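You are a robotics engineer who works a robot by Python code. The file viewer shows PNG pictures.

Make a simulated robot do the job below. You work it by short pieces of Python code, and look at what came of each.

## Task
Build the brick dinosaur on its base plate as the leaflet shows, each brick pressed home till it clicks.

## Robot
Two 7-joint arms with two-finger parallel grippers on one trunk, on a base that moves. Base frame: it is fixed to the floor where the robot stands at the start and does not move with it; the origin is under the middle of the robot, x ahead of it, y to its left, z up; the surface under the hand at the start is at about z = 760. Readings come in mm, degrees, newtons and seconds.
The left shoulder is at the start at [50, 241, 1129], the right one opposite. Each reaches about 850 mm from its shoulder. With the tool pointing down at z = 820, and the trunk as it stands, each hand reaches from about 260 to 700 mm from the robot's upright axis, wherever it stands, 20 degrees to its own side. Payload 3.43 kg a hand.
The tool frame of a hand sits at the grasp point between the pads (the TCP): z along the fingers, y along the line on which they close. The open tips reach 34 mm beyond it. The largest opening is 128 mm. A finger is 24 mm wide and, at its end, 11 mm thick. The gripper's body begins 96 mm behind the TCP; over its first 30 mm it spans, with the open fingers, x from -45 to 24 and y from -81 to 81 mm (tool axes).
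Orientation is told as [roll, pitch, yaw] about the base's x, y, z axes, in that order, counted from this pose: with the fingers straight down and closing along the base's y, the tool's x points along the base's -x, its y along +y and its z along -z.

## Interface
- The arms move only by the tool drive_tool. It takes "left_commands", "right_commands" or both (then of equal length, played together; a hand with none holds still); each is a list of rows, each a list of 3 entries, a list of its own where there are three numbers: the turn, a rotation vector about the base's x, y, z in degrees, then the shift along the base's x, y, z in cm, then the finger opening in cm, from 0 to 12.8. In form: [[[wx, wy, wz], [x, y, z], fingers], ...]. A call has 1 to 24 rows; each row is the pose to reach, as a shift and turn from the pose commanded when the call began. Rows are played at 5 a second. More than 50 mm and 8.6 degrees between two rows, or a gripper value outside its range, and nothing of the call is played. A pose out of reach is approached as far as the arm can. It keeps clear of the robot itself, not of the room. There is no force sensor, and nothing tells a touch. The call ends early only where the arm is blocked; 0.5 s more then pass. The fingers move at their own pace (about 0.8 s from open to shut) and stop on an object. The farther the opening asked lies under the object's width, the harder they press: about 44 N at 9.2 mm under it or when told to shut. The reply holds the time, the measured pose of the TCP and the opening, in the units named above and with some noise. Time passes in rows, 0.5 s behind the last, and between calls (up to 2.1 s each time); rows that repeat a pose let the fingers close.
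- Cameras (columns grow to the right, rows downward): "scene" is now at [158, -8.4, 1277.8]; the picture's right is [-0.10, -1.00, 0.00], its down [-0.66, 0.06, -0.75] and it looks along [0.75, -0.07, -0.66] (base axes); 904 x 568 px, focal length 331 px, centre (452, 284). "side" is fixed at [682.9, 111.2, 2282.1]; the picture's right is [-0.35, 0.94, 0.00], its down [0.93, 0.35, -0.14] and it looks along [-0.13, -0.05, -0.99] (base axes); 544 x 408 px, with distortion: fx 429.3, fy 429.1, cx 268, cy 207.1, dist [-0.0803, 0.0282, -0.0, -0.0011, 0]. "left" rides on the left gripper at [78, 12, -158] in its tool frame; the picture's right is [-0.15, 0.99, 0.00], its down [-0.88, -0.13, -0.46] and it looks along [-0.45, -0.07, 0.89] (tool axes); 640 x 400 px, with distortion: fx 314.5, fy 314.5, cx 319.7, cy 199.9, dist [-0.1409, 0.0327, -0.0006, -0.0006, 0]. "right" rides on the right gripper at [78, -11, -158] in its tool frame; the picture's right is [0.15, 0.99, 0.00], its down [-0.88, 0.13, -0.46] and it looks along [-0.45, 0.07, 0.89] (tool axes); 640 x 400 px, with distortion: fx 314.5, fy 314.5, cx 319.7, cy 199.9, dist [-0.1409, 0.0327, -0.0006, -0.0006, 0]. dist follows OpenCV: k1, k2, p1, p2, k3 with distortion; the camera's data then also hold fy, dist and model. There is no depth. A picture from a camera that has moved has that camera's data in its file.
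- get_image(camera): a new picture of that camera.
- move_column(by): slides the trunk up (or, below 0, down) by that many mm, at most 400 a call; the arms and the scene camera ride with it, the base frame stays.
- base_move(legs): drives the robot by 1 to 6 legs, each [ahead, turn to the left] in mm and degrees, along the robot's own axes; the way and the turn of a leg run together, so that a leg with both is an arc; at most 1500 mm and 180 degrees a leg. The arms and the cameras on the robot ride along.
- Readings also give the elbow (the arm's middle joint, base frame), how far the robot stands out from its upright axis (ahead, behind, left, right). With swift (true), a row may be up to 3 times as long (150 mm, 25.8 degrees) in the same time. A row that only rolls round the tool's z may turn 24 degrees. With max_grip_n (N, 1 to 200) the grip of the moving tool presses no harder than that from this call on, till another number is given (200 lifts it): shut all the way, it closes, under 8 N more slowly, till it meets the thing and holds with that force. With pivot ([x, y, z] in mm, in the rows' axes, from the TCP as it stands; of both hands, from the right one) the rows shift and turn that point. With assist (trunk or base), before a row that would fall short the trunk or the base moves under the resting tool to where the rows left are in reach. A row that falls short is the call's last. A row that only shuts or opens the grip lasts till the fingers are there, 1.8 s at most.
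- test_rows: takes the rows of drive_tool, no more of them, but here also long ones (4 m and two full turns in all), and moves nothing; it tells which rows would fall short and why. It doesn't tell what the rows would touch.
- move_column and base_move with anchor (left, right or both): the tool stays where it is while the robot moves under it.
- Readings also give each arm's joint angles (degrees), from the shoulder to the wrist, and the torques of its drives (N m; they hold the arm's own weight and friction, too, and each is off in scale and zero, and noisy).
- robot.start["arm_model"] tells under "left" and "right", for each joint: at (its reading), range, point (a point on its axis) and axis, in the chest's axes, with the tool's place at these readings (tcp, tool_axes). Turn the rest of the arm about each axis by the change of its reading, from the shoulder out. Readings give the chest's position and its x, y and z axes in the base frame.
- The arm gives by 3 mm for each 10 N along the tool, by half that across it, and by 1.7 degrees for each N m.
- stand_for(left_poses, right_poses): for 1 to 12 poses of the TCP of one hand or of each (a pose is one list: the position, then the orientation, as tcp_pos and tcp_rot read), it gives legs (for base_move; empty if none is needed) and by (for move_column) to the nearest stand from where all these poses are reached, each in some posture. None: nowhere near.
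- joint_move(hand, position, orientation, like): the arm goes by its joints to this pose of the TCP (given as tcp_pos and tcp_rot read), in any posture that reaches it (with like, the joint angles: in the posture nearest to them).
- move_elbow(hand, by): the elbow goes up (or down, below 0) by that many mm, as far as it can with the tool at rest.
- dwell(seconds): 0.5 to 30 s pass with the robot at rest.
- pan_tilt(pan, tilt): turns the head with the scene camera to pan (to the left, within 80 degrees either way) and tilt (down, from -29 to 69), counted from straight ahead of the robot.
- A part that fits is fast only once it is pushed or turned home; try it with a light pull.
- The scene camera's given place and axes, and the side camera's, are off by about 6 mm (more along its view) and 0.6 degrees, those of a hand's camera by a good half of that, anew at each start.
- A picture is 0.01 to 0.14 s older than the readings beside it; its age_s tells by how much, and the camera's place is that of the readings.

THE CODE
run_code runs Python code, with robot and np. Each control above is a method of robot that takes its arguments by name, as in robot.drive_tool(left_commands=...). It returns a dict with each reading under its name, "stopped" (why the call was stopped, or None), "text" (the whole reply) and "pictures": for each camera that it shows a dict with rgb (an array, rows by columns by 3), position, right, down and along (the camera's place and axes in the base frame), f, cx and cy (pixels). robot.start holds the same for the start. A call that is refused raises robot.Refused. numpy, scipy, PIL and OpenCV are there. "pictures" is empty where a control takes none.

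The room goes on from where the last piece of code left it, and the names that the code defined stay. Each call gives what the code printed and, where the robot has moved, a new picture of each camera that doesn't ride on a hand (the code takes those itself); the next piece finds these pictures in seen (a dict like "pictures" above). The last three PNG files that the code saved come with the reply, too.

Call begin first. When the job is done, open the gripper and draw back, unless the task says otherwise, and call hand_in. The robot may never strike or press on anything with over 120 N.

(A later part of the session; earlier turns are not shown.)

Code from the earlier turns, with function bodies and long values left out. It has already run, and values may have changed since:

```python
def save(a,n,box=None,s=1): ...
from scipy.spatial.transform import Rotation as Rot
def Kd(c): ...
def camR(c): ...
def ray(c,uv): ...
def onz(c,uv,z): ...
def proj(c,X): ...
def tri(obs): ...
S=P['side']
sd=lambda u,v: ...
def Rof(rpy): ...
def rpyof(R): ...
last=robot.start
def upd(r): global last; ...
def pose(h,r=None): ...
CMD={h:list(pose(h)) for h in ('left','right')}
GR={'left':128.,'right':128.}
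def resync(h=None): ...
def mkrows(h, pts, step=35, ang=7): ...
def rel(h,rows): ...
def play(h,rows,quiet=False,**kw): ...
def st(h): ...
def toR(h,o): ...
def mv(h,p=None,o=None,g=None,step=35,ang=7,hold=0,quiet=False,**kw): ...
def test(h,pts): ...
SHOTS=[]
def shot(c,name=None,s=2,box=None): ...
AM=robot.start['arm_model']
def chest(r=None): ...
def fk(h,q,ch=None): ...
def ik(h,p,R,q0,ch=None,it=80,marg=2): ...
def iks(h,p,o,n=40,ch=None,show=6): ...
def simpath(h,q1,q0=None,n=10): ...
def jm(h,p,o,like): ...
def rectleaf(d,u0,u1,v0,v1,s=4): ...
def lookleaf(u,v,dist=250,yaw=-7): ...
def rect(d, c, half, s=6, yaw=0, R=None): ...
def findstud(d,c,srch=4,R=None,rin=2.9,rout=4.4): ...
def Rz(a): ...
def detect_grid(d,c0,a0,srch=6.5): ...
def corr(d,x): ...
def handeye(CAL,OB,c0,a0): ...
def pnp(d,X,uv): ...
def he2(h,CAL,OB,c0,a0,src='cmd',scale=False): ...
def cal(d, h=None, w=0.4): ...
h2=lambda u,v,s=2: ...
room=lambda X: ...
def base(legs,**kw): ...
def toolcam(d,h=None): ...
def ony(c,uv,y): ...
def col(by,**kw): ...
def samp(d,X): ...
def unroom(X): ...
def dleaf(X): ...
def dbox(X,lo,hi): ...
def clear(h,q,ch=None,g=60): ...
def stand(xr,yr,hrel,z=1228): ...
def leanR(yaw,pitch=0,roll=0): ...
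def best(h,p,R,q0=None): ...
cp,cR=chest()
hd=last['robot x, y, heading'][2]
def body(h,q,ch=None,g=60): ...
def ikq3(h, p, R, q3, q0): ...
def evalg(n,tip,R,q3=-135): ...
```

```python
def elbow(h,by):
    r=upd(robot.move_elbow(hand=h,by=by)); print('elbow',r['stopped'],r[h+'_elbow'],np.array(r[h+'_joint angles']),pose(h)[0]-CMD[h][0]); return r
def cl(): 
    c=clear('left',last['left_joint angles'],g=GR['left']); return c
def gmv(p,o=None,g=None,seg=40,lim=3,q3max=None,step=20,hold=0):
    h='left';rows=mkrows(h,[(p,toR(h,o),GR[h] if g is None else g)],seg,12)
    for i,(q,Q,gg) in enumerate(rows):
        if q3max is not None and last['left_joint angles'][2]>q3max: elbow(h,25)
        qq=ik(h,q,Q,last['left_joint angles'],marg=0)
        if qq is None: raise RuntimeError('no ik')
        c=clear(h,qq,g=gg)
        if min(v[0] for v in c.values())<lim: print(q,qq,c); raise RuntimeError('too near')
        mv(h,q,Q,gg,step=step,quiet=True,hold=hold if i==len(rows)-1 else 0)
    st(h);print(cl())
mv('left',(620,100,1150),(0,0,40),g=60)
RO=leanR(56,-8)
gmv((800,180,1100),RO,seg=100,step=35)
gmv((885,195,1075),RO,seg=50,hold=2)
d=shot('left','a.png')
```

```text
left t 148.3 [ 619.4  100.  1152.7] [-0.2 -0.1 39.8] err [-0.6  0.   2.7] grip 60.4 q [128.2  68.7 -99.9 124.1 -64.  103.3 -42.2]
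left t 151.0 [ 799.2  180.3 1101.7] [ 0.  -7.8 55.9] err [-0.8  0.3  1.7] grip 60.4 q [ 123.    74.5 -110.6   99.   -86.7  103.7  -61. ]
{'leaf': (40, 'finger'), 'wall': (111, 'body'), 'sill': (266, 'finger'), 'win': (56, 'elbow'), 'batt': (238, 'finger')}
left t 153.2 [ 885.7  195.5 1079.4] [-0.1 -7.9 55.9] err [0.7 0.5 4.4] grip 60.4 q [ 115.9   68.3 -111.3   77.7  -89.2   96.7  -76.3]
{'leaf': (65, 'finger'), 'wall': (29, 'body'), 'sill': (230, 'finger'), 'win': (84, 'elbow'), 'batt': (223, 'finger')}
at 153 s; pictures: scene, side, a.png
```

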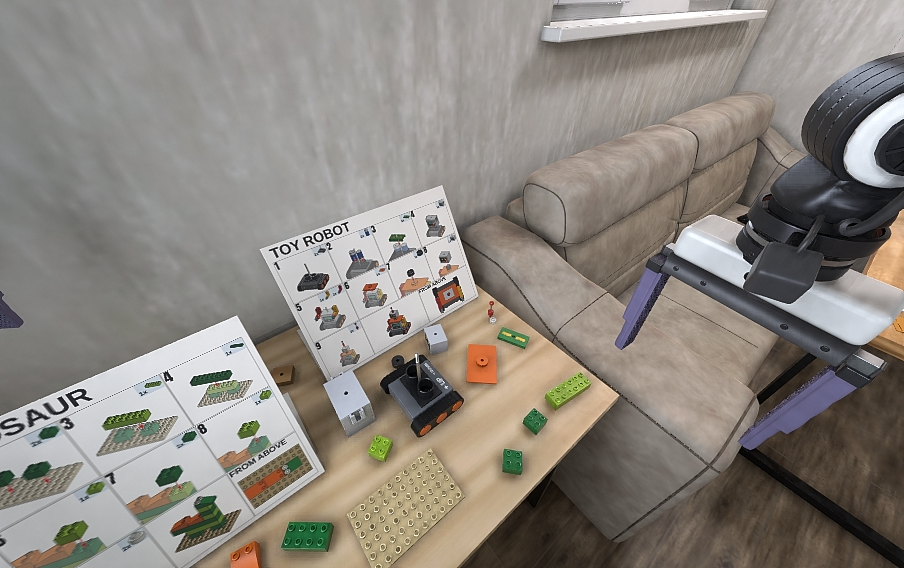

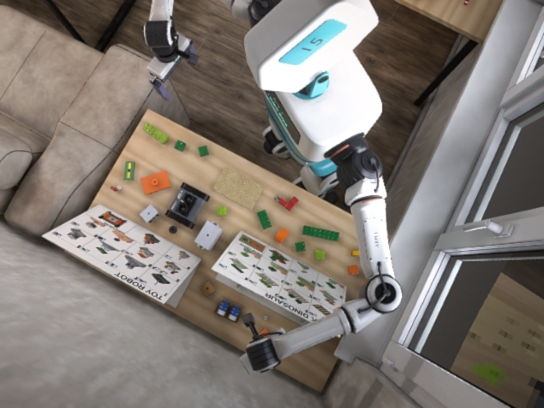

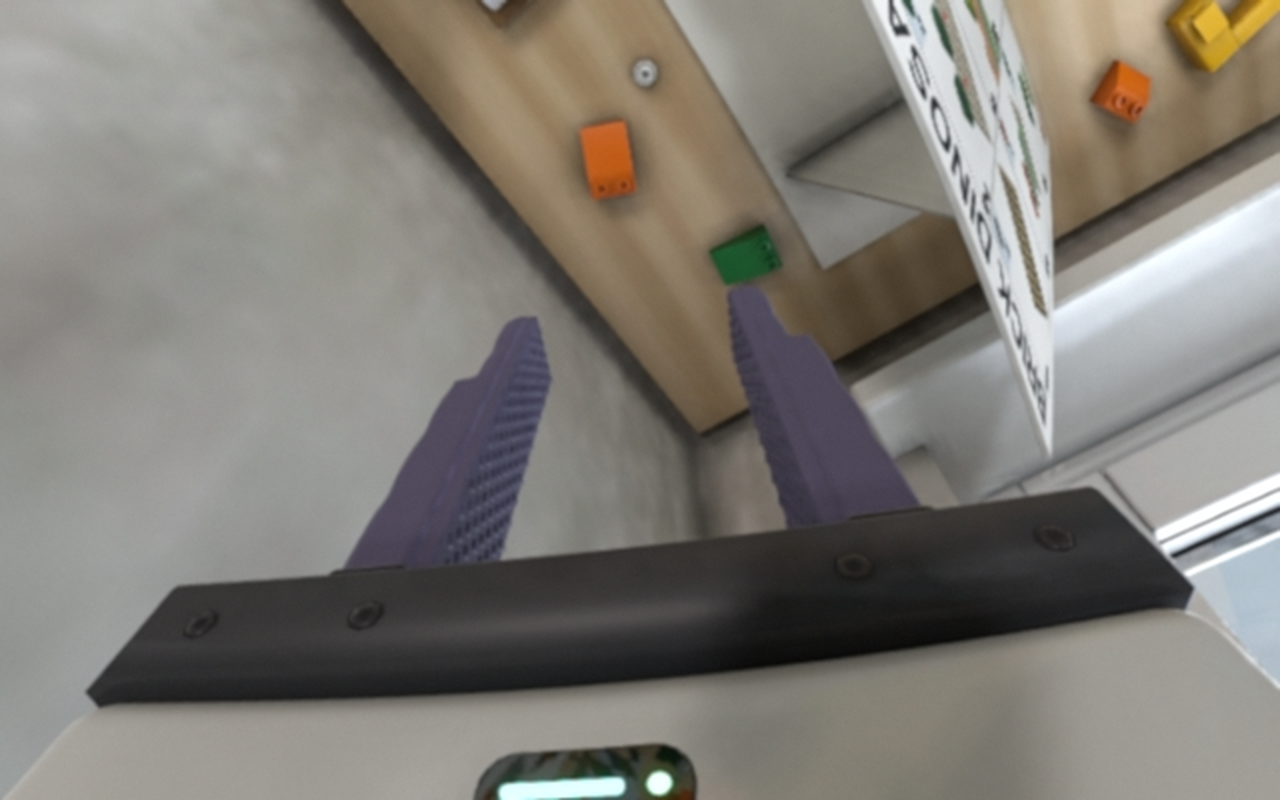

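```python
e=cal(d); v=ray(e,h2(700,520))[0]; pc=room(e['position']); v=room(v); print('corner',[ (yw,(pc+v*(yw-pc[1])/v[1])[0].round()) for yw in (570,590,610)])
gmv((890,195,960),seg=40)
gmv((893,195,880),seg=40,q3max=-128,hold=3)
d=shot('left','a.png'); print(last['chest position'])
```

```text
corner [(570, np.float64(965.0)), (590, np.float64(975.0)), (610, np.float64(985.0))]
left t 155.6 [889.6 194.9 962.4] [-0.1 -7.9 55.9] err [-0.4 -0.1  2.4] grip 60.4 q [ 105.6   68.  -118.3   78.1  -89.1   79.9  -74.2]
{'leaf': (36, 'body'), 'wall': (26, 'body'), 'sill': (175, 'finger'), 'win': (90, 'elbow'), 'batt': (124, 'finger')}
elbow None [659.3, 367.1, 1279.9] [ 115.9   65.  -134.2   78.   -82.7   74.5  -74.6] [-0.1  0.   2.5]
elbow None [668.7, 352.7, 1269.9] [ 109.4   62.2 -137.3   75.1  -80.6   65.8  -74.9] [0.5  0.4  2.63]
left t 160.4 [893.1 194.7 883.3] [-0.2 -7.9 55.9] err [ 0.1 -0.3  3.3] grip 60.4 q [ 101.1   62.8 -129.6   73.3  -83.9   65.2  -74.5]
{'leaf': (20, 'body'), 'wall': (22, 'body'), 'sill': (169, 'finger'), 'win': (114, 'elbow'), 'batt': (84, 'finger')}
[184.0, 95.3, 1228.8]
at 160 s; pictures: scene, side, a.png
```

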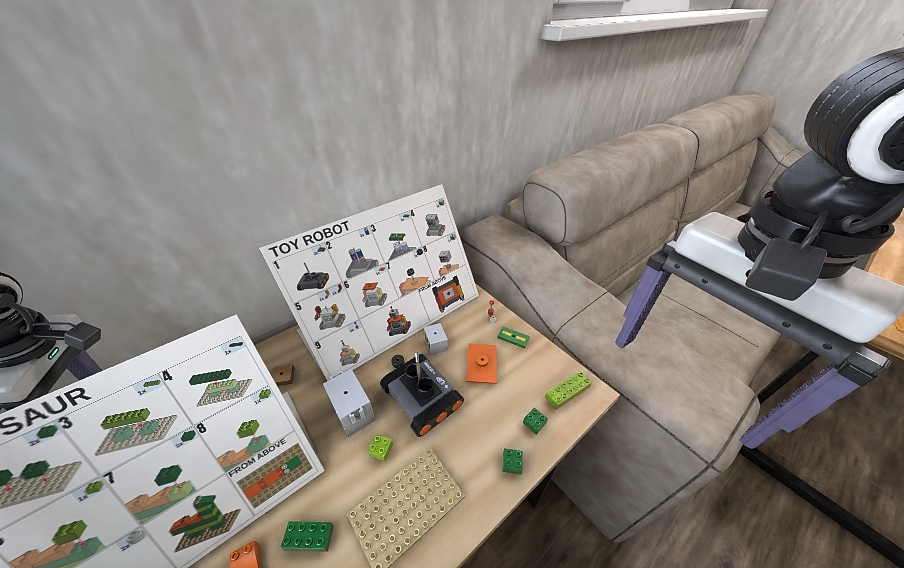

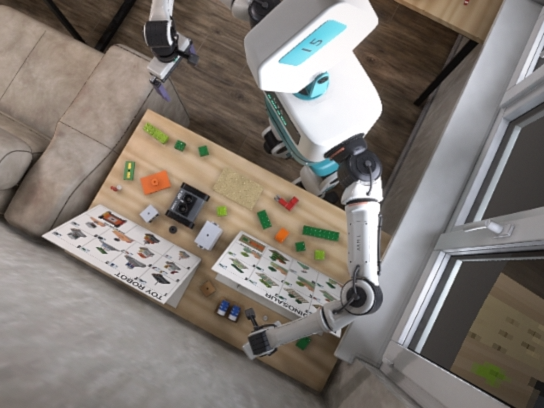

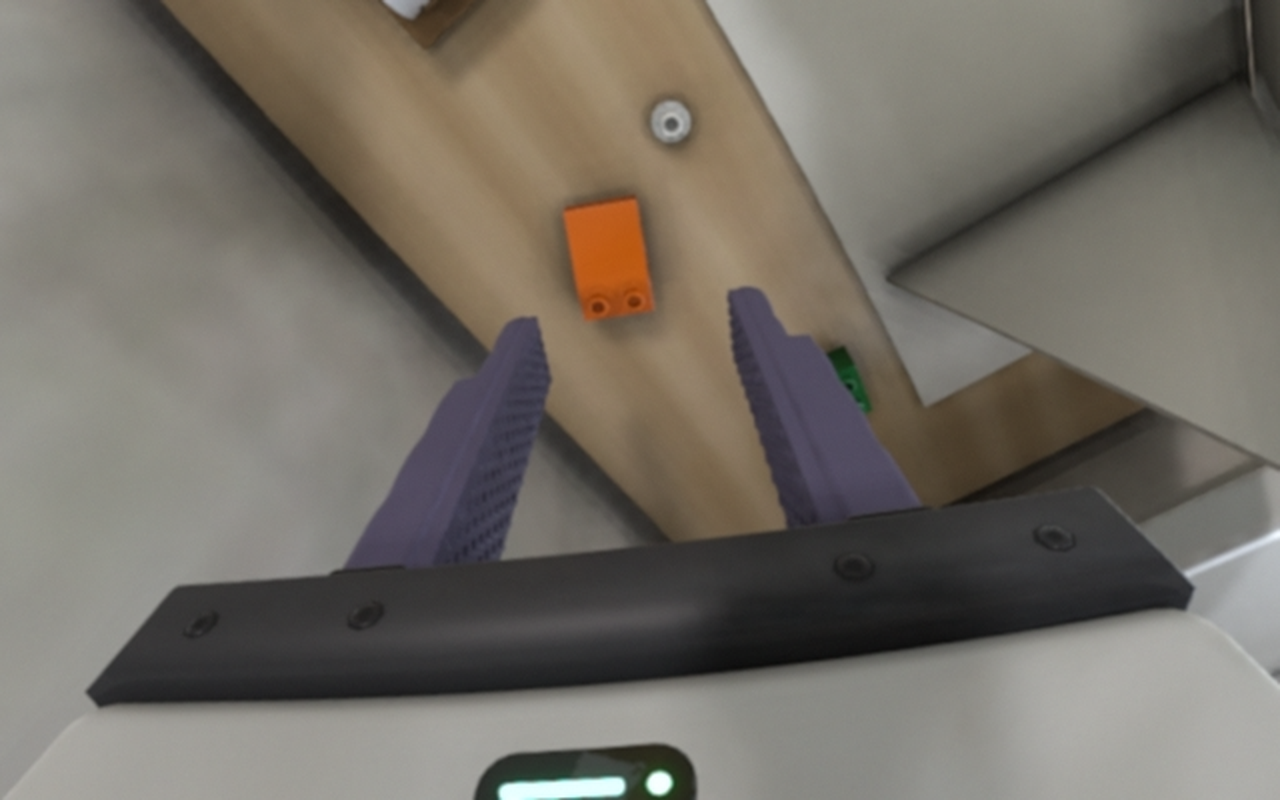

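```python
def measure(h,n=6,set=True):
    ps=[];Rs=[]
    for i in range(n):
        upd(robot.dwell(seconds=.5));p,R=pose(h);ps.append(p);Rs.append(R)
    p=np.mean(ps,0);R=Rot.from_matrix(np.array(Rs)).mean().as_matrix()
    print('measured-cmd',p-CMD[h][0],Rot.from_matrix(R@CMD[h][1].T).as_rotvec(degrees=True),'sd',np.std(ps,0))
    if set: CMD[h]=[p,R]
    return p,R
measure('left',8)
d=shot('left');e=cal(d)
s1=onz(e,[h2(598,306),h2(635,300)],783.7);print(s1,np.linalg.norm(s1[0]-s1[1]))
s=[findstud(e,x,3)[0] for x in s1];print(s,np.linalg.norm(s[0]-s[1]))
print(onz(e,[h2(564,210),h2(636,197)],765),onz(e,[h2(586,320),h2(655,310)],779))
print('eye',onz(e,h2(671,123),771))
save(d['rgb'],'a.png',(260,40,380,180),8)
```

```text
measured-cmd [ 0.   -0.21  3.4 ] [-0.19 -0.11 -0.13] sd [0.   0.03 0.  ]
[[921.92 203.61 783.7 ]
 [908.18 212.48 783.7 ]] 16.349867034176068
[array([922.53, 203.95, 783.7 ]), array([909.12, 212.66, 783.7 ])] 15.993214722064607
[[907.38 166.89 765.  ]
 [880.89 183.84 765.  ]] [[932.57 206.48 779.  ]
 [906.53 223.91 779.  ]]
eye [[849.23 169.73 771.  ]]
at 164 s; pictures: scene, side, a.png
```

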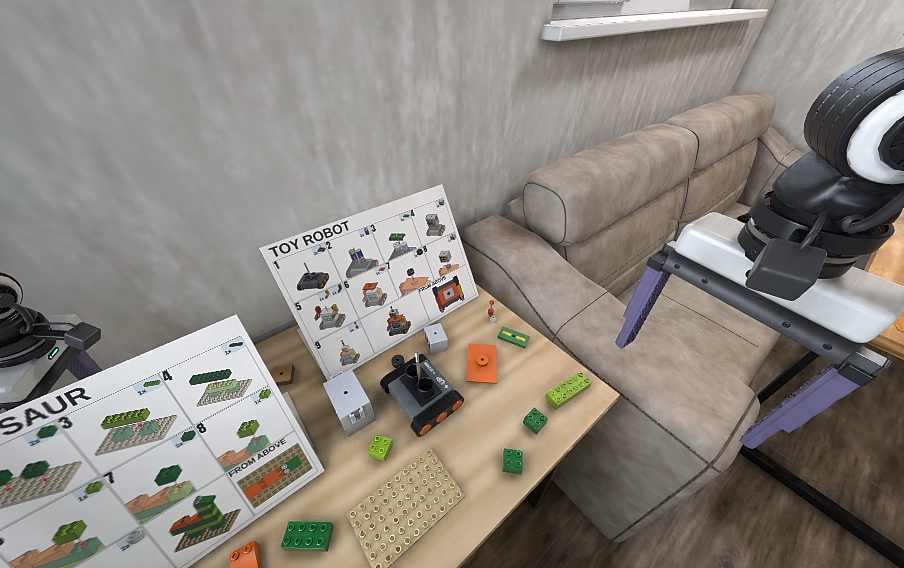

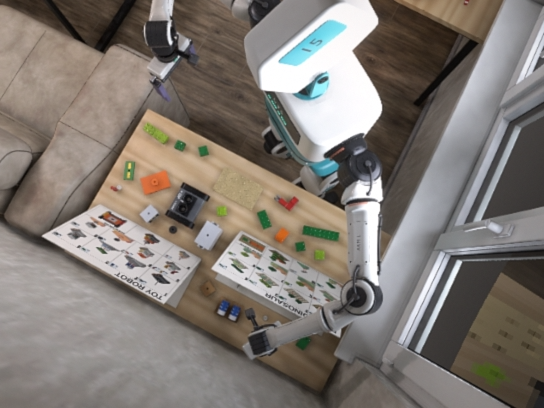

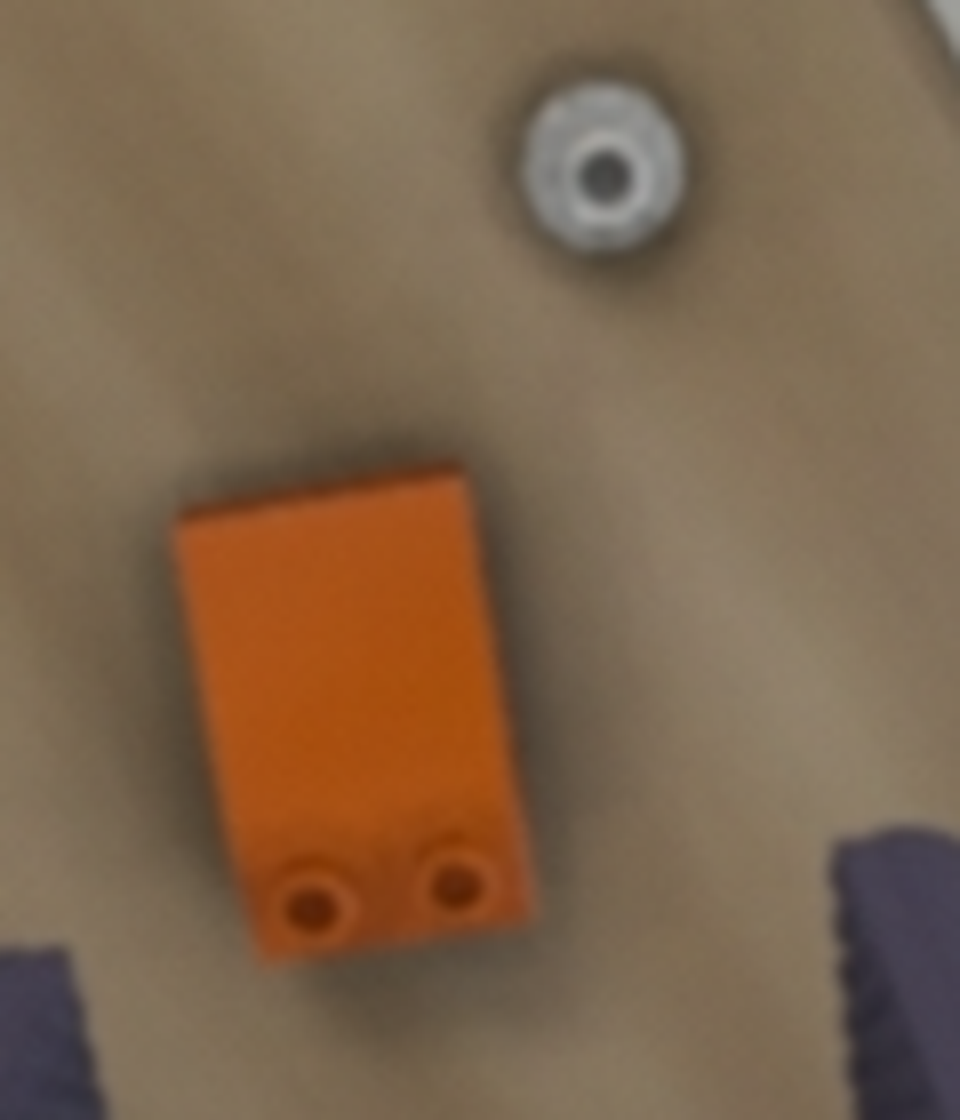

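```python
CMD['left'][0][2]-=.5
RO=leanR(57,-8)
tipO=np.array([910.4,199.9,765.5]);pO=tipO-RO[:,2]*34
gmv(pO+[0,0,35],RO,g=52,seg=30,q3max=-128)
gmv(pO,RO,seg=20,q3max=-128,step=10,hold=2)
d=shot('left','a.png')
mv('left',g=0,hold=4,max_grip_n=25)
d=shot('left','b.png')
```

```text
left t 166.9 [909.  195.7 834.6] [ 0.4 -8.  56.8] err [ 1.18 -0.23  0.43] grip 52.1 q [  92.3   58.1 -127.1   63.4  -80.3   61.4  -78.2]
{'leaf': (45, 'cam'), 'wall': (7, 'body'), 'sill': (157, 'body'), 'win': (137, 'elbow'), 'batt': (85, 'finger')}
elbow None [681.9, 311.7, 1230.3] [  96.1   55.3 -136.8   62.9  -73.8   57.   -79.2] [ 0.68 -0.73  0.43]
left t 169.6 [908.6 196.9 800.1] [ 0.3 -8.  56.8] err [0.78 0.97 0.93] grip 52.1 q [  89.7   54.3 -132.7   59.4  -74.5   55.3  -80. ]
{'leaf': (35, 'fore'), 'wall': (7, 'body'), 'sill': (151, 'body'), 'win': (155, 'elbow'), 'batt': (81, 'finger')}
left t 172.0 [908.5 196.9 800. ] [ 0.3 -8.  56.8] err [0.68 0.97 0.83] grip 30.6 q [  89.7   54.3 -132.7   59.4  -74.5   55.3  -80. ]
at 172 s; pictures: scene, side, a.png, b.png
```

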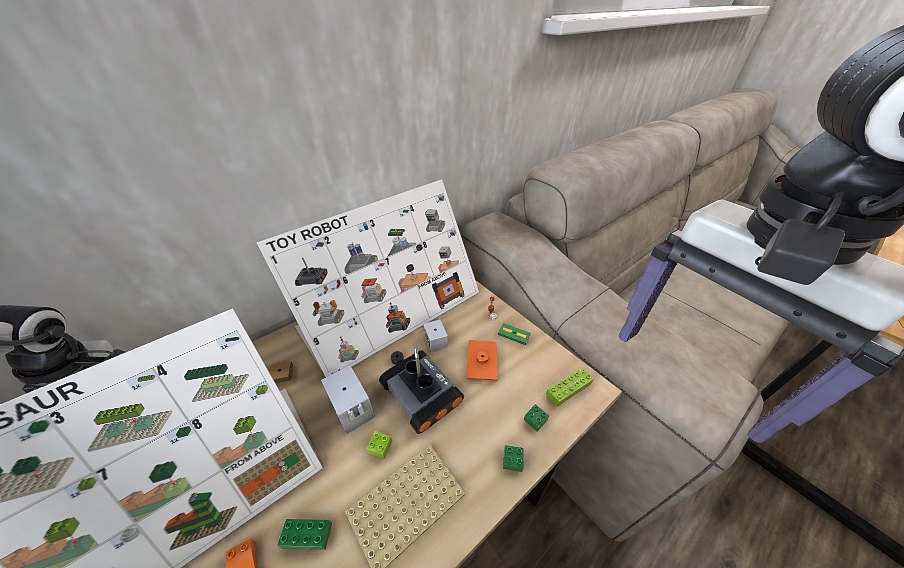

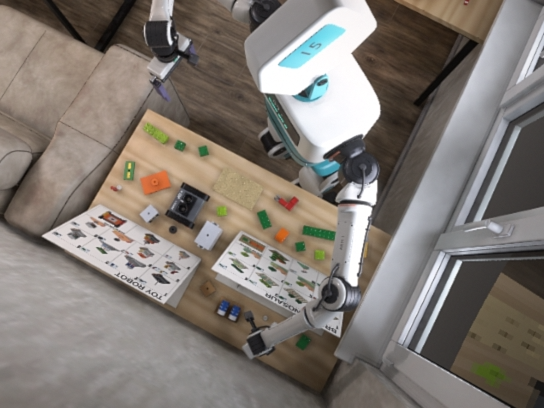

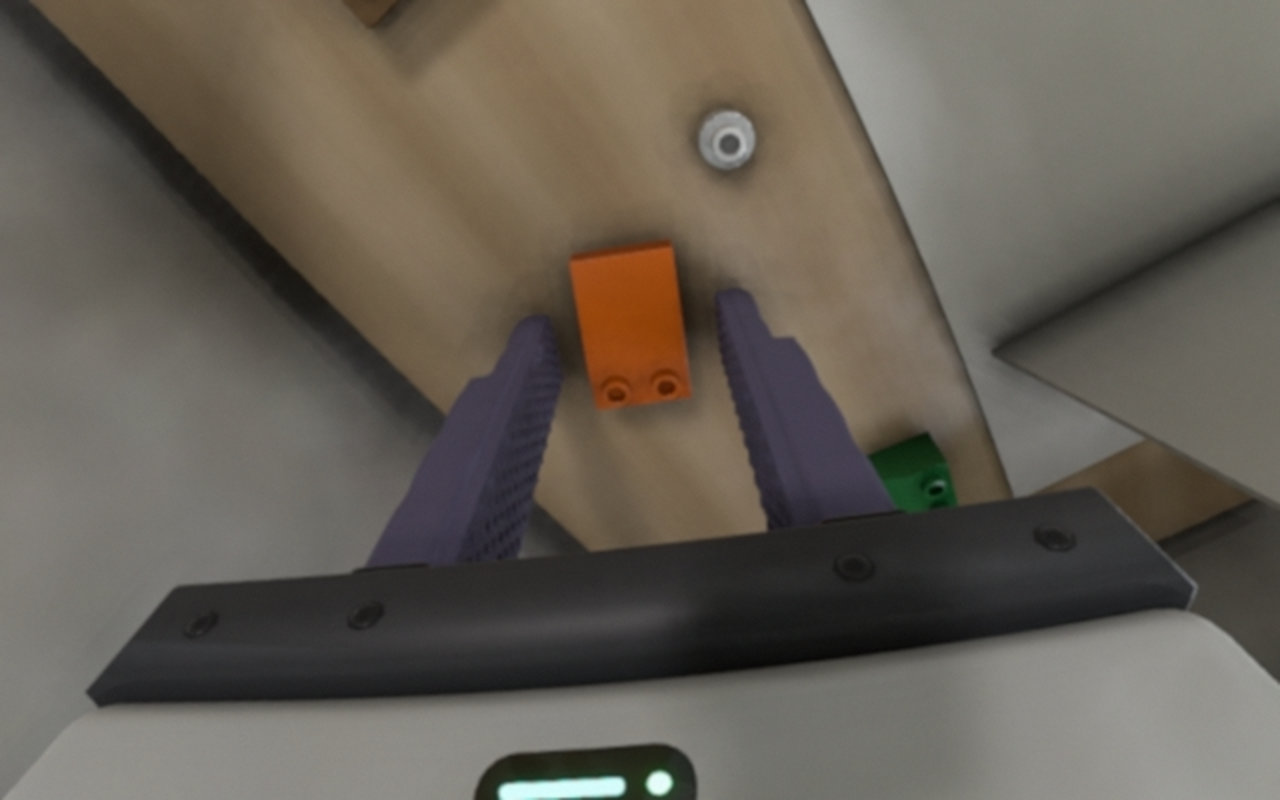

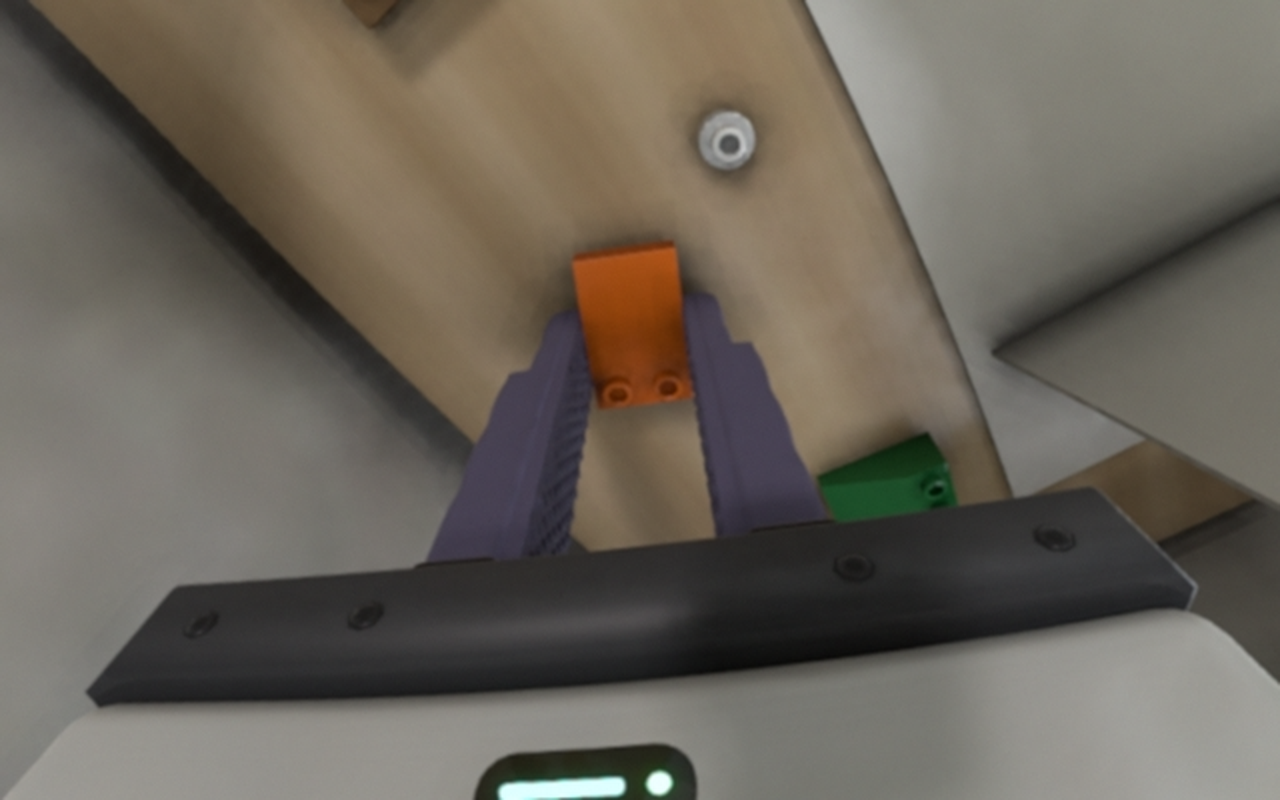

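```python
gmv((893,195,880),seg=30)
gmv((890,195,1085),seg=50)
gmv((650,120,1100),leanR(30,-8),seg=100,step=35)
RS=leanR(-40,-8);pS=np.array([465,-230,765.5+.6])-RS[:,2]*34
r=test('left',[((520,-120,1050),leanR(-10,-8)),(pS+[0,0,150],RS),(pS,RS)])
assert 'every row' in r['text']
mv('left',(520,-120,1050),leanR(-10,-8));mv('left',pS+[0,0,150],RS);mv('left',pS+[0,0,25],RS,hold=2)
d=shot('left','a.png')
```

```text
left t 174.8 [892.1 195.  879.9] [ 0.2 -7.9 57.3] err [-0.9  0.  -0.1] grip 30.5 q [  98.6   64.7 -121.8   73.8  -87.3   70.5  -73.2]
{'leaf': (19, 'body'), 'wall': (22, 'body'), 'sill': (177, 'body'), 'win': (105, 'elbow'), 'batt': (97, 'finger')}
left t 179.8 [ 888.9  195.6 1085.9] [ 0.2 -7.9 57.2] err [-1.1  0.6  0.9] grip 30.5 q [ 119.8   66.  -112.9   74.2  -87.8   99.6  -76.8]
{'leaf': (96, 'finger'), 'wall': (25, 'body'), 'sill': (247, 'finger'), 'win': (93, 'elbow'), 'batt': (235, 'finger')}
left t 183.2 [ 650.2  121.1 1100.6] [ 0.1 -8.  30.1] err [0.2 1.1 0.6] grip 30.5 q [ 128.4   70.8 -105.8  127.4  -74.2  103.8  -53.9]
{'leaf': (103, 'finger'), 'wall': (272, 'body'), 'sill': (319, 'elbow'), 'win': (66, 'elbow'), 'batt': (287, 'finger')}
every row is in reach
left t 185.3 [ 518.1 -119.6 1048.6] [-0.2 -8.2 -9.8] err [-1.9  0.4 -1.4] grip 30.5 q [ 113.5   20.5 -101.2  110.1  -77.5   83.9  -62.4]
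left t 186.8 [ 461.7 -226.4  949.6] [  0.4  -8.3 -39.9] err [ 0.32  0.56 -0.17] grip 30.5 q [ 100.2    0.1 -105.7   90.8  -88.3   74.8  -89.1]
left t 188.2 [ 461.  -226.7  824.4] [  0.3  -8.3 -39.7] err [-0.38  0.26 -0.37] grip 30.5 q [  87.8   -3.7 -116.2   84.1  -98.8   64.3  -86.9]
at 188 s; pictures: scene, side, a.png
```

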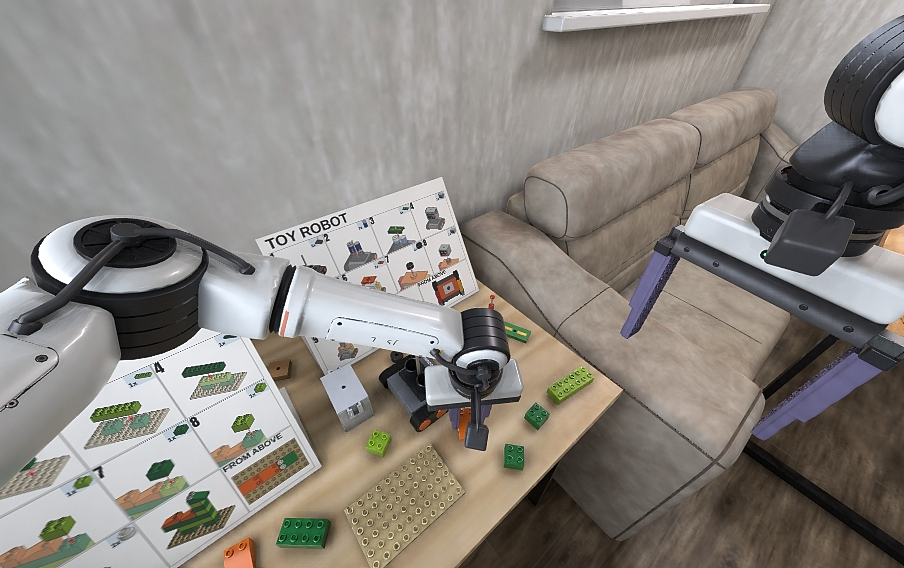

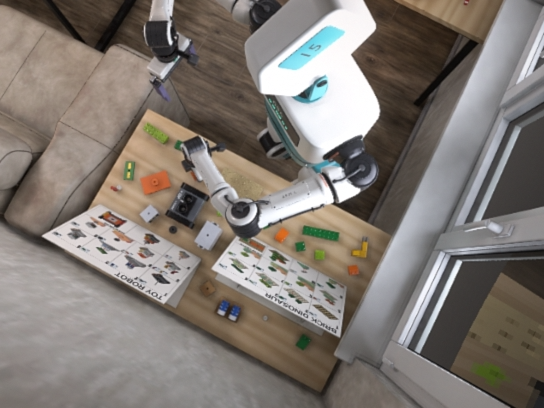

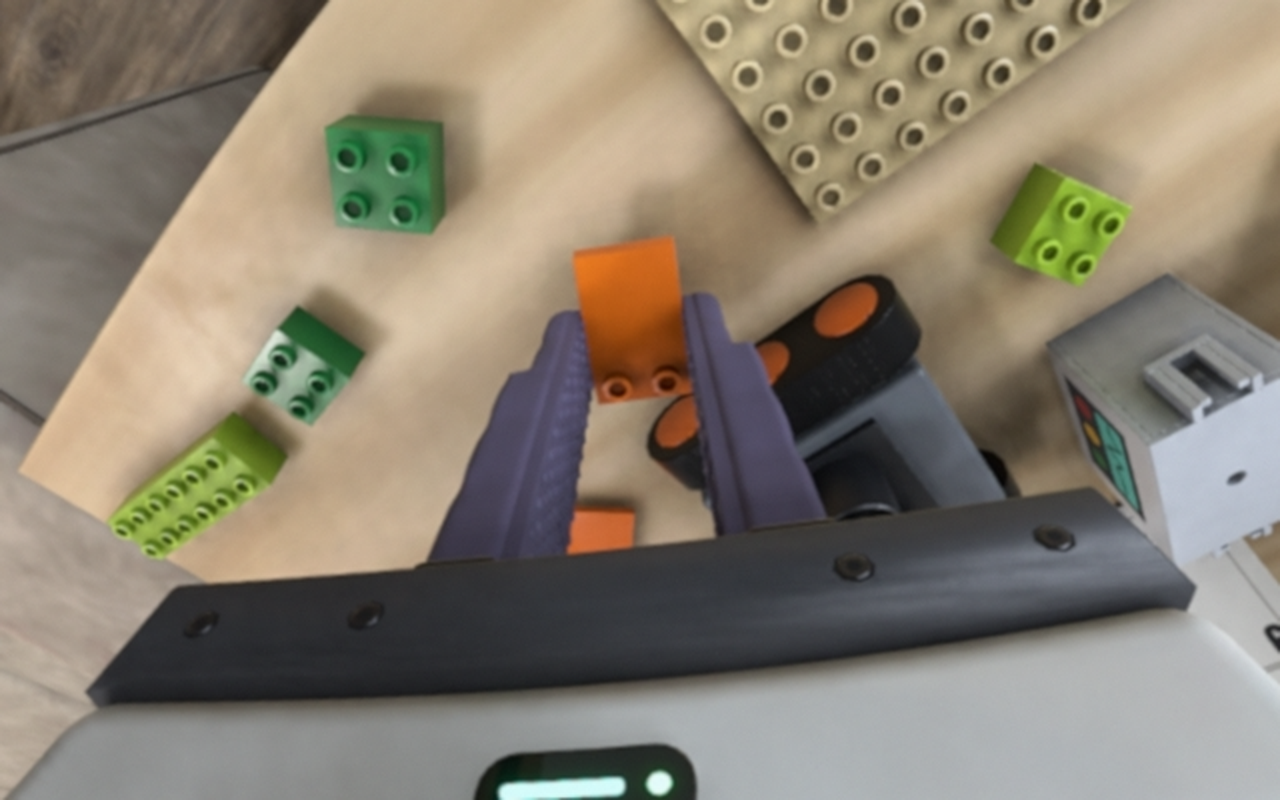

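```python
mv('left',pS+[0,0,.5],RS,step=8,hold=2)
mv('left',g=50,hold=2); mv('left',pS+[0,0,60],RS); d=shot('left','b.png',s=1)
mv('left',pS+[0,0,180],leanR(-20));mv('left',(560,-60,1080),leanR(40))
mv('left',(700,200,1120),leanR(110))
RG=leanR(165,-2)
gmv((850,290,1100),RG,seg=80,step=35)
gmv((872,315,1000),RG,seg=50,hold=2)
d=shot('left','a.png')
```

```text
left t 189.5 [ 461.4 -227.6  802.5] [  0.3  -8.2 -39.8] err [ 0.02 -0.64  2.23] grip 30.5 q [  85.1   -4.6 -117.8   81.3 -100.3   62.6  -87.5]
left t 190.7 [ 461.2 -226.8  801.3] [  0.3  -8.2 -39.9] err [-0.18  0.16  1.03] grip 49.8 q [  84.9   -4.7 -117.9   81.4 -100.5   62.5  -87.2]
left t 191.6 [ 461.2 -225.6  860.4] [  0.3  -8.3 -39.8] err [-0.18  1.36  0.63] grip 49.8 q [  91.3   -2.4 -113.3   86.8  -96.2   67.2  -87.3]
left t 192.8 [ 460.8 -228.5  979.1] [ -0.1   0.2 -19.7] err [-0.58 -1.54 -0.67] grip 49.8 q [  99.8    0.6 -101.    83.5  -78.8   80.4  -78. ]
left t 195.1 [ 558.9  -61.1 1081.3] [ 0.1  0.  40.2] err [-1.1 -1.1  1.3] grip 49.8 q [ 117.3   36.1 -101.8  112.7  -68.    86.2  -25.6]
left t 197.6 [ 700.4  199.3 1120.2] [  0.3   0.1 110.1] err [ 0.4 -0.7  0.2] grip 49.8 q [ 132.2   86.  -104.9  116.2  -74.4  112.8    3.8]
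left t 202.1 [ 848.4  290.8 1099.5] [  0.4  -2.3 165.3] err [-1.6  0.8 -0.5] grip 49.8 q [ 123.2   82.3 -105.    78.6  -88.1  110.4   22.2]
{'leaf': (59, 'finger'), 'wall': (37, 'cam'), 'sill': (186, 'finger'), 'win': (29, 'elbow'), 'batt': (276, 'finger')}
left t 204.8 [872.2 316.  999.3] [  0.3  -2.2 165.1] err [ 0.2  1.  -0.7] grip 49.8 q [ 111.4   85.  -109.2   75.4  -87.9   94.6   15.9]
{'leaf': (59, 'finger'), 'wall': (18, 'cam'), 'sill': (85, 'finger'), 'win': (22, 'elbow'), 'batt': (222, 'finger')}
at 205 s; pictures: scene, side, b.png, a.png
```

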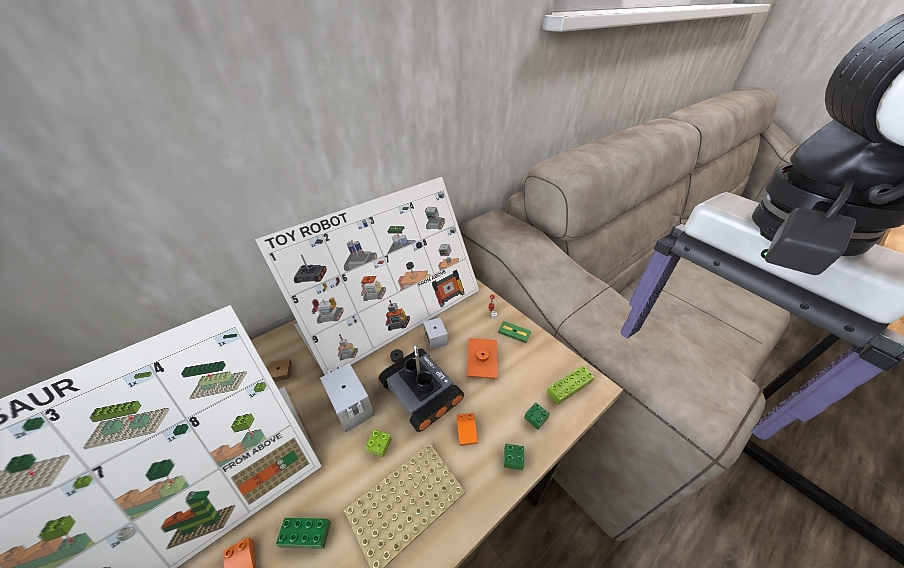

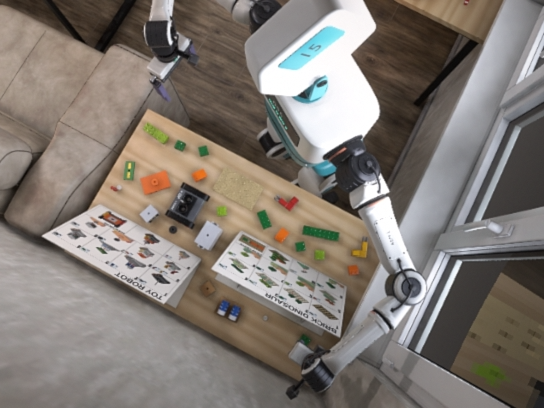

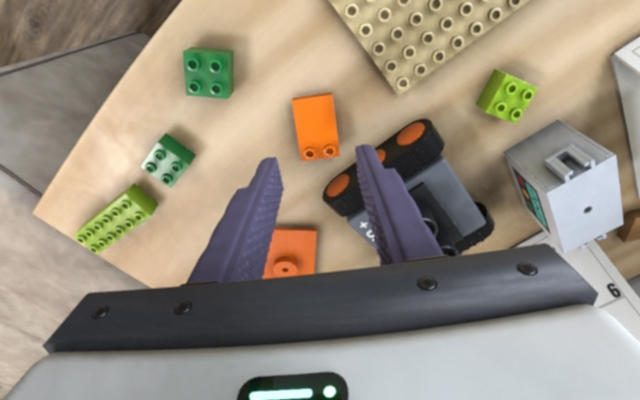

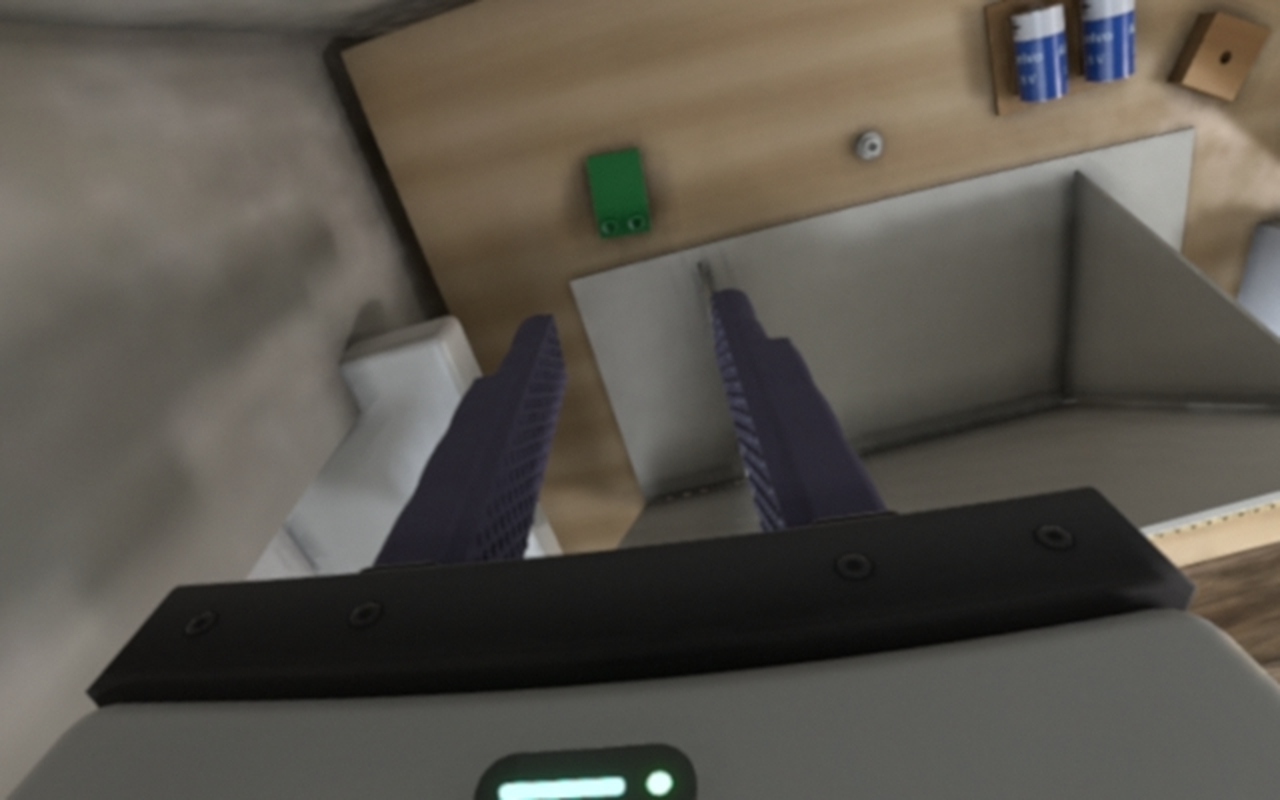

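```python
for uv,yw in (((512,231),640),((463,231),585),((497,228),585)):
    v=room(ray(S,uv)[0]);pc=room(S['position']);print('handle',pc+v*(yw-pc[1])/v[1])
print('elbow',room(last['left_elbow']))
gmv((872,318,930),seg=35,q3max=-128)
gmv((873,320,860),seg=35,q3max=-130,hold=3)
d=shot('left','a.png');e=cal(d)
```

```text
handle [ 343.85  640.   1362.82]
handle [ 361.63  585.   1244.63]
handle [ 370.4   585.   1412.21]
elbow [ 550.23  529.32 1222.7 ]
elbow None [613.7, 450.9, 1242.7] [ 123.9   84.5 -126.3   75.5  -85.5   90.4   15.9] [ 0.2  1.  -0.7]
elbow None [613.6, 444.0, 1248.4] [ 129.9   83.4 -138.7   75.5  -82.7   84.4   15.6] [-0.7  -0.6   0.43]
left t 209.7 [871.  317.7 929.2] [  0.2  -2.2 165.2] err [-1.  -0.3 -0.8] grip 49.8 q [ 122.6   82.3 -140.    74.3  -80.1   76.3   14.5]
{'leaf': (31, 'body'), 'wall': (19, 'cam'), 'sill': (40, 'finger'), 'win': (29, 'elbow'), 'batt': (192, 'finger')}
left t 212.7 [872.6 321.3 860.7] [  0.2  -2.2 165.2] err [-0.4  1.3  0.7] grip 49.8 q [ 108.1   78.1 -139.2   69.9  -73.5   64.3   11.7]
{'leaf': (34, 'body'), 'wall': (19, 'cam'), 'sill': (34, 'finger'), 'win': (45, 'elbow'), 'batt': (184, 'finger')}
at 213 s; pictures: scene, side, a.png
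```

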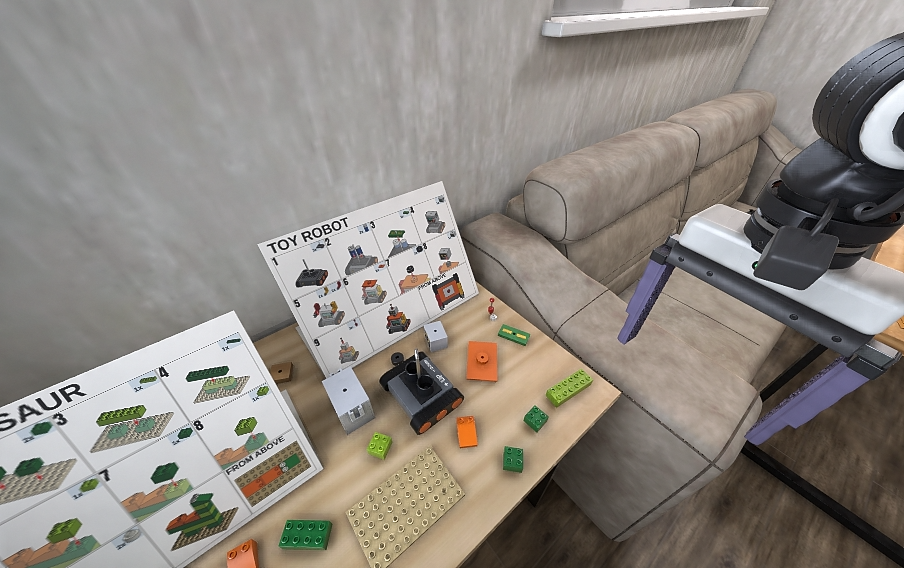

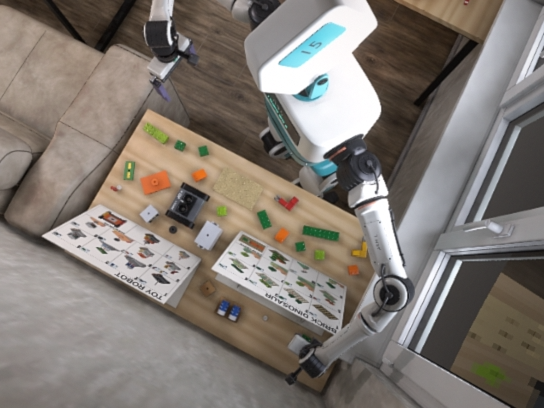

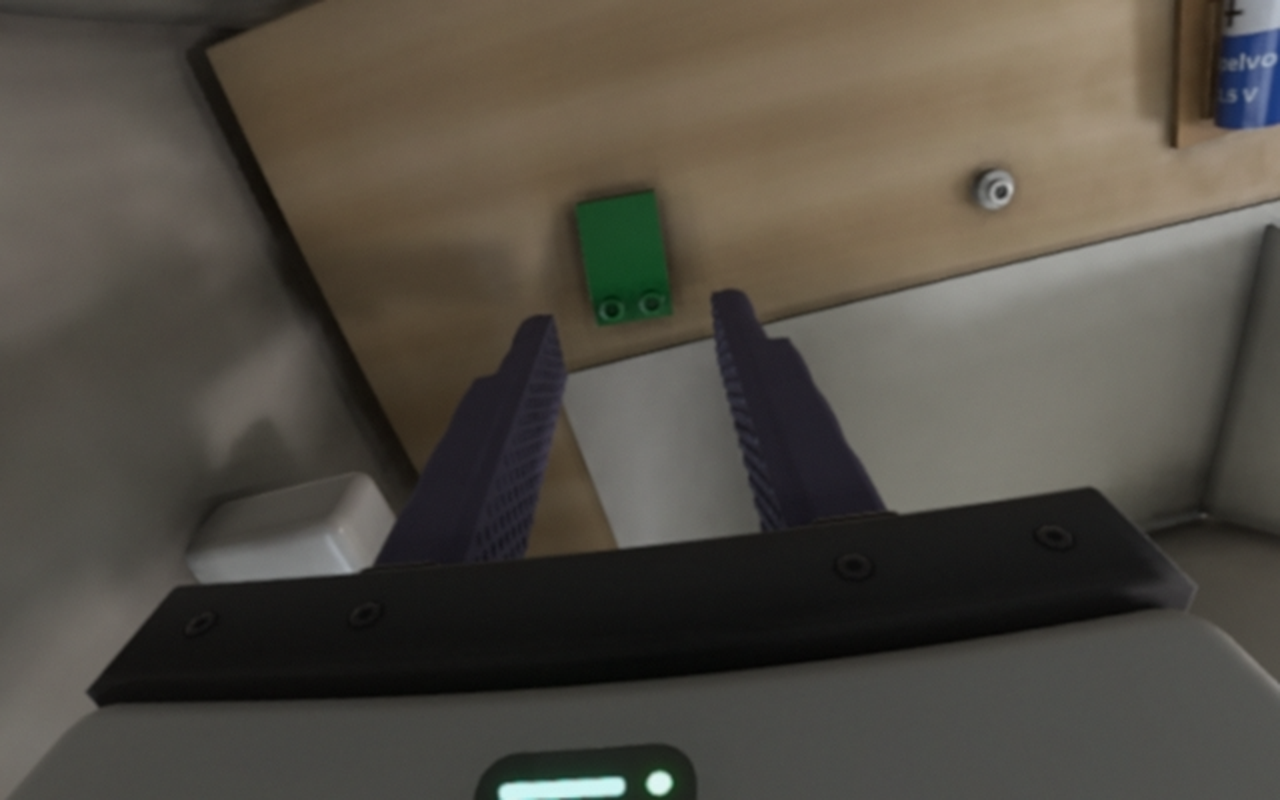

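```python
e0=cal(SHOTS[-2])
X,er=tri([(e0,h2(440,336)),(e,h2(337,540))]);print('sill top',room(X),er)
X,er=tri([(e0,h2(455,318)),(e,h2(360,474))]);print('sill low',room(X),er)
def clear(h,q,ch=None,g=60):
    X,r,nm=body(h,q,ch,g);X=room(X);out={}
    for k,d in dict(leaf=dleaf(X),wall=962-X[:,0],sill=dbox(X,[-500,525,840],[815,700,890]),win=np.where(X[:,0]>760,570,620)-X[:,1],batt=dbox(X,[820,90,760],[885,200,835]),handle=dbox(X,[330,565,1230],[390,650,1430])).items():
        d=d-r;i=d.argmin();out[k]=(round(d[i]),nm[i])
    return out
s1=onz(e,[h2(611,310),h2(652,304)],783.7)
s=[findstud(e,x,3)[0] for x in s1];print(s,np.linalg.norm(s[0]-s[1]))
lo=onz(e,[h2(576,204),h2(654,190)],765);print(lo)
m=(s[0]+s[1])/2;u=m-lo.mean(0);u[2]=0;u/=np.linalg.norm(u);yawG=np.degrees(np.arctan2(u[1],u[0]));print(yawG)
RG=leanR(yawG,-2);tipG=m-u*11;tipG[2]=765.5;pG=tipG-RG[:,2]*34;print(pG)
q=ik('left',pG,RG,last['left_joint angles']);print(q,clear('left',q,g=50))
```

```text
sill top [813.57 524.28 887.35] [np.float64(2.0227533949653864), np.float64(3.397165650264161)]
sill low [811.6  529.41 853.23] [np.float64(0.7178017266441665), np.float64(1.1399066838547287)]
[array([869.48, 331.9 , 783.7 ]), array([865.59, 316.45, 783.7 ])] 15.92940806882121
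[[909.74 329.71 765.  ]
 [902.44 299.38 765.  ]]
165.97876569780735
[879.36 321.22 799.48]
[  93.74   70.19 -140.01   60.66  -61.16   53.57    6.25] {'leaf': (21, 'fore'), 'wall': (12, 'cam'), 'sill': (8, 'body'), 'win': (50, 'body'), 'batt': (160, 'body'), 'handle': (142, 'upper')}
at 213 s; pictures: none, as the robot has not moved
```

```python
tipG=m-u*13;tipG[2]=767;pG=tipG-RG[:,2]*34
gmv(pG+[0,0,30],RG,seg=30,q3max=-133,step=10)
gmv(pG,RG,seg=15,q3max=-133,step=6,hold=2)
mv('left',g=0,hold=4,max_grip_n=40)
d=shot('left','a.png')
gmv(pG+[-3,-5,70],seg=25,step=12)
d=shot('left','b.png')
```

```text
left t 214.4 [880.7 320.1 830.6] [  0.1  -2.1 166.1] err [-0.6  -0.64 -0.38] grip 49.8 q [ 100.8   74.9 -136.4   65.2  -69.7   61.3   10.1]
{'leaf': (40, 'fore'), 'wall': (10, 'cam'), 'sill': (37, 'body'), 'win': (50, 'body'), 'batt': (174, 'body'), 'handle': (126, 'upper')}
left t 216.4 [880.4 320.8 802.8] [  0.1  -2.1 166.1] err [-0.9   0.06  1.82] grip 49.8 q [  94.7   72.7 -135.2   62.4  -66.4   57.6    8.3]
{'leaf': (20, 'fore'), 'wall': (9, 'cam'), 'sill': (9, 'body'), 'win': (49, 'body'), 'batt': (162, 'body'), 'handle': (135, 'upper')}
left t 218.2 [880.5 320.7 802.9] [  0.1  -2.1 166. ] err [-0.8  -0.04  1.92] grip 30.1 q [  94.7   72.7 -135.2   62.4  -66.4   57.6    8.3]
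left t 220.7 [878.  316.7 871. ] [  0.1  -2.1 166. ] err [-0.3   0.96  0.02] grip 30.1 q [ 107.9   79.6 -132.3   70.6  -77.5   70.    14. ]
{'leaf': (40, 'body'), 'wall': (12, 'cam'), 'sill': (71, 'finger'), 'win': (38, 'elbow'), 'batt': (195, 'body'), 'handle': (110, 'upper')}
at 221 s; pictures: scene, side, a.png, b.png
```

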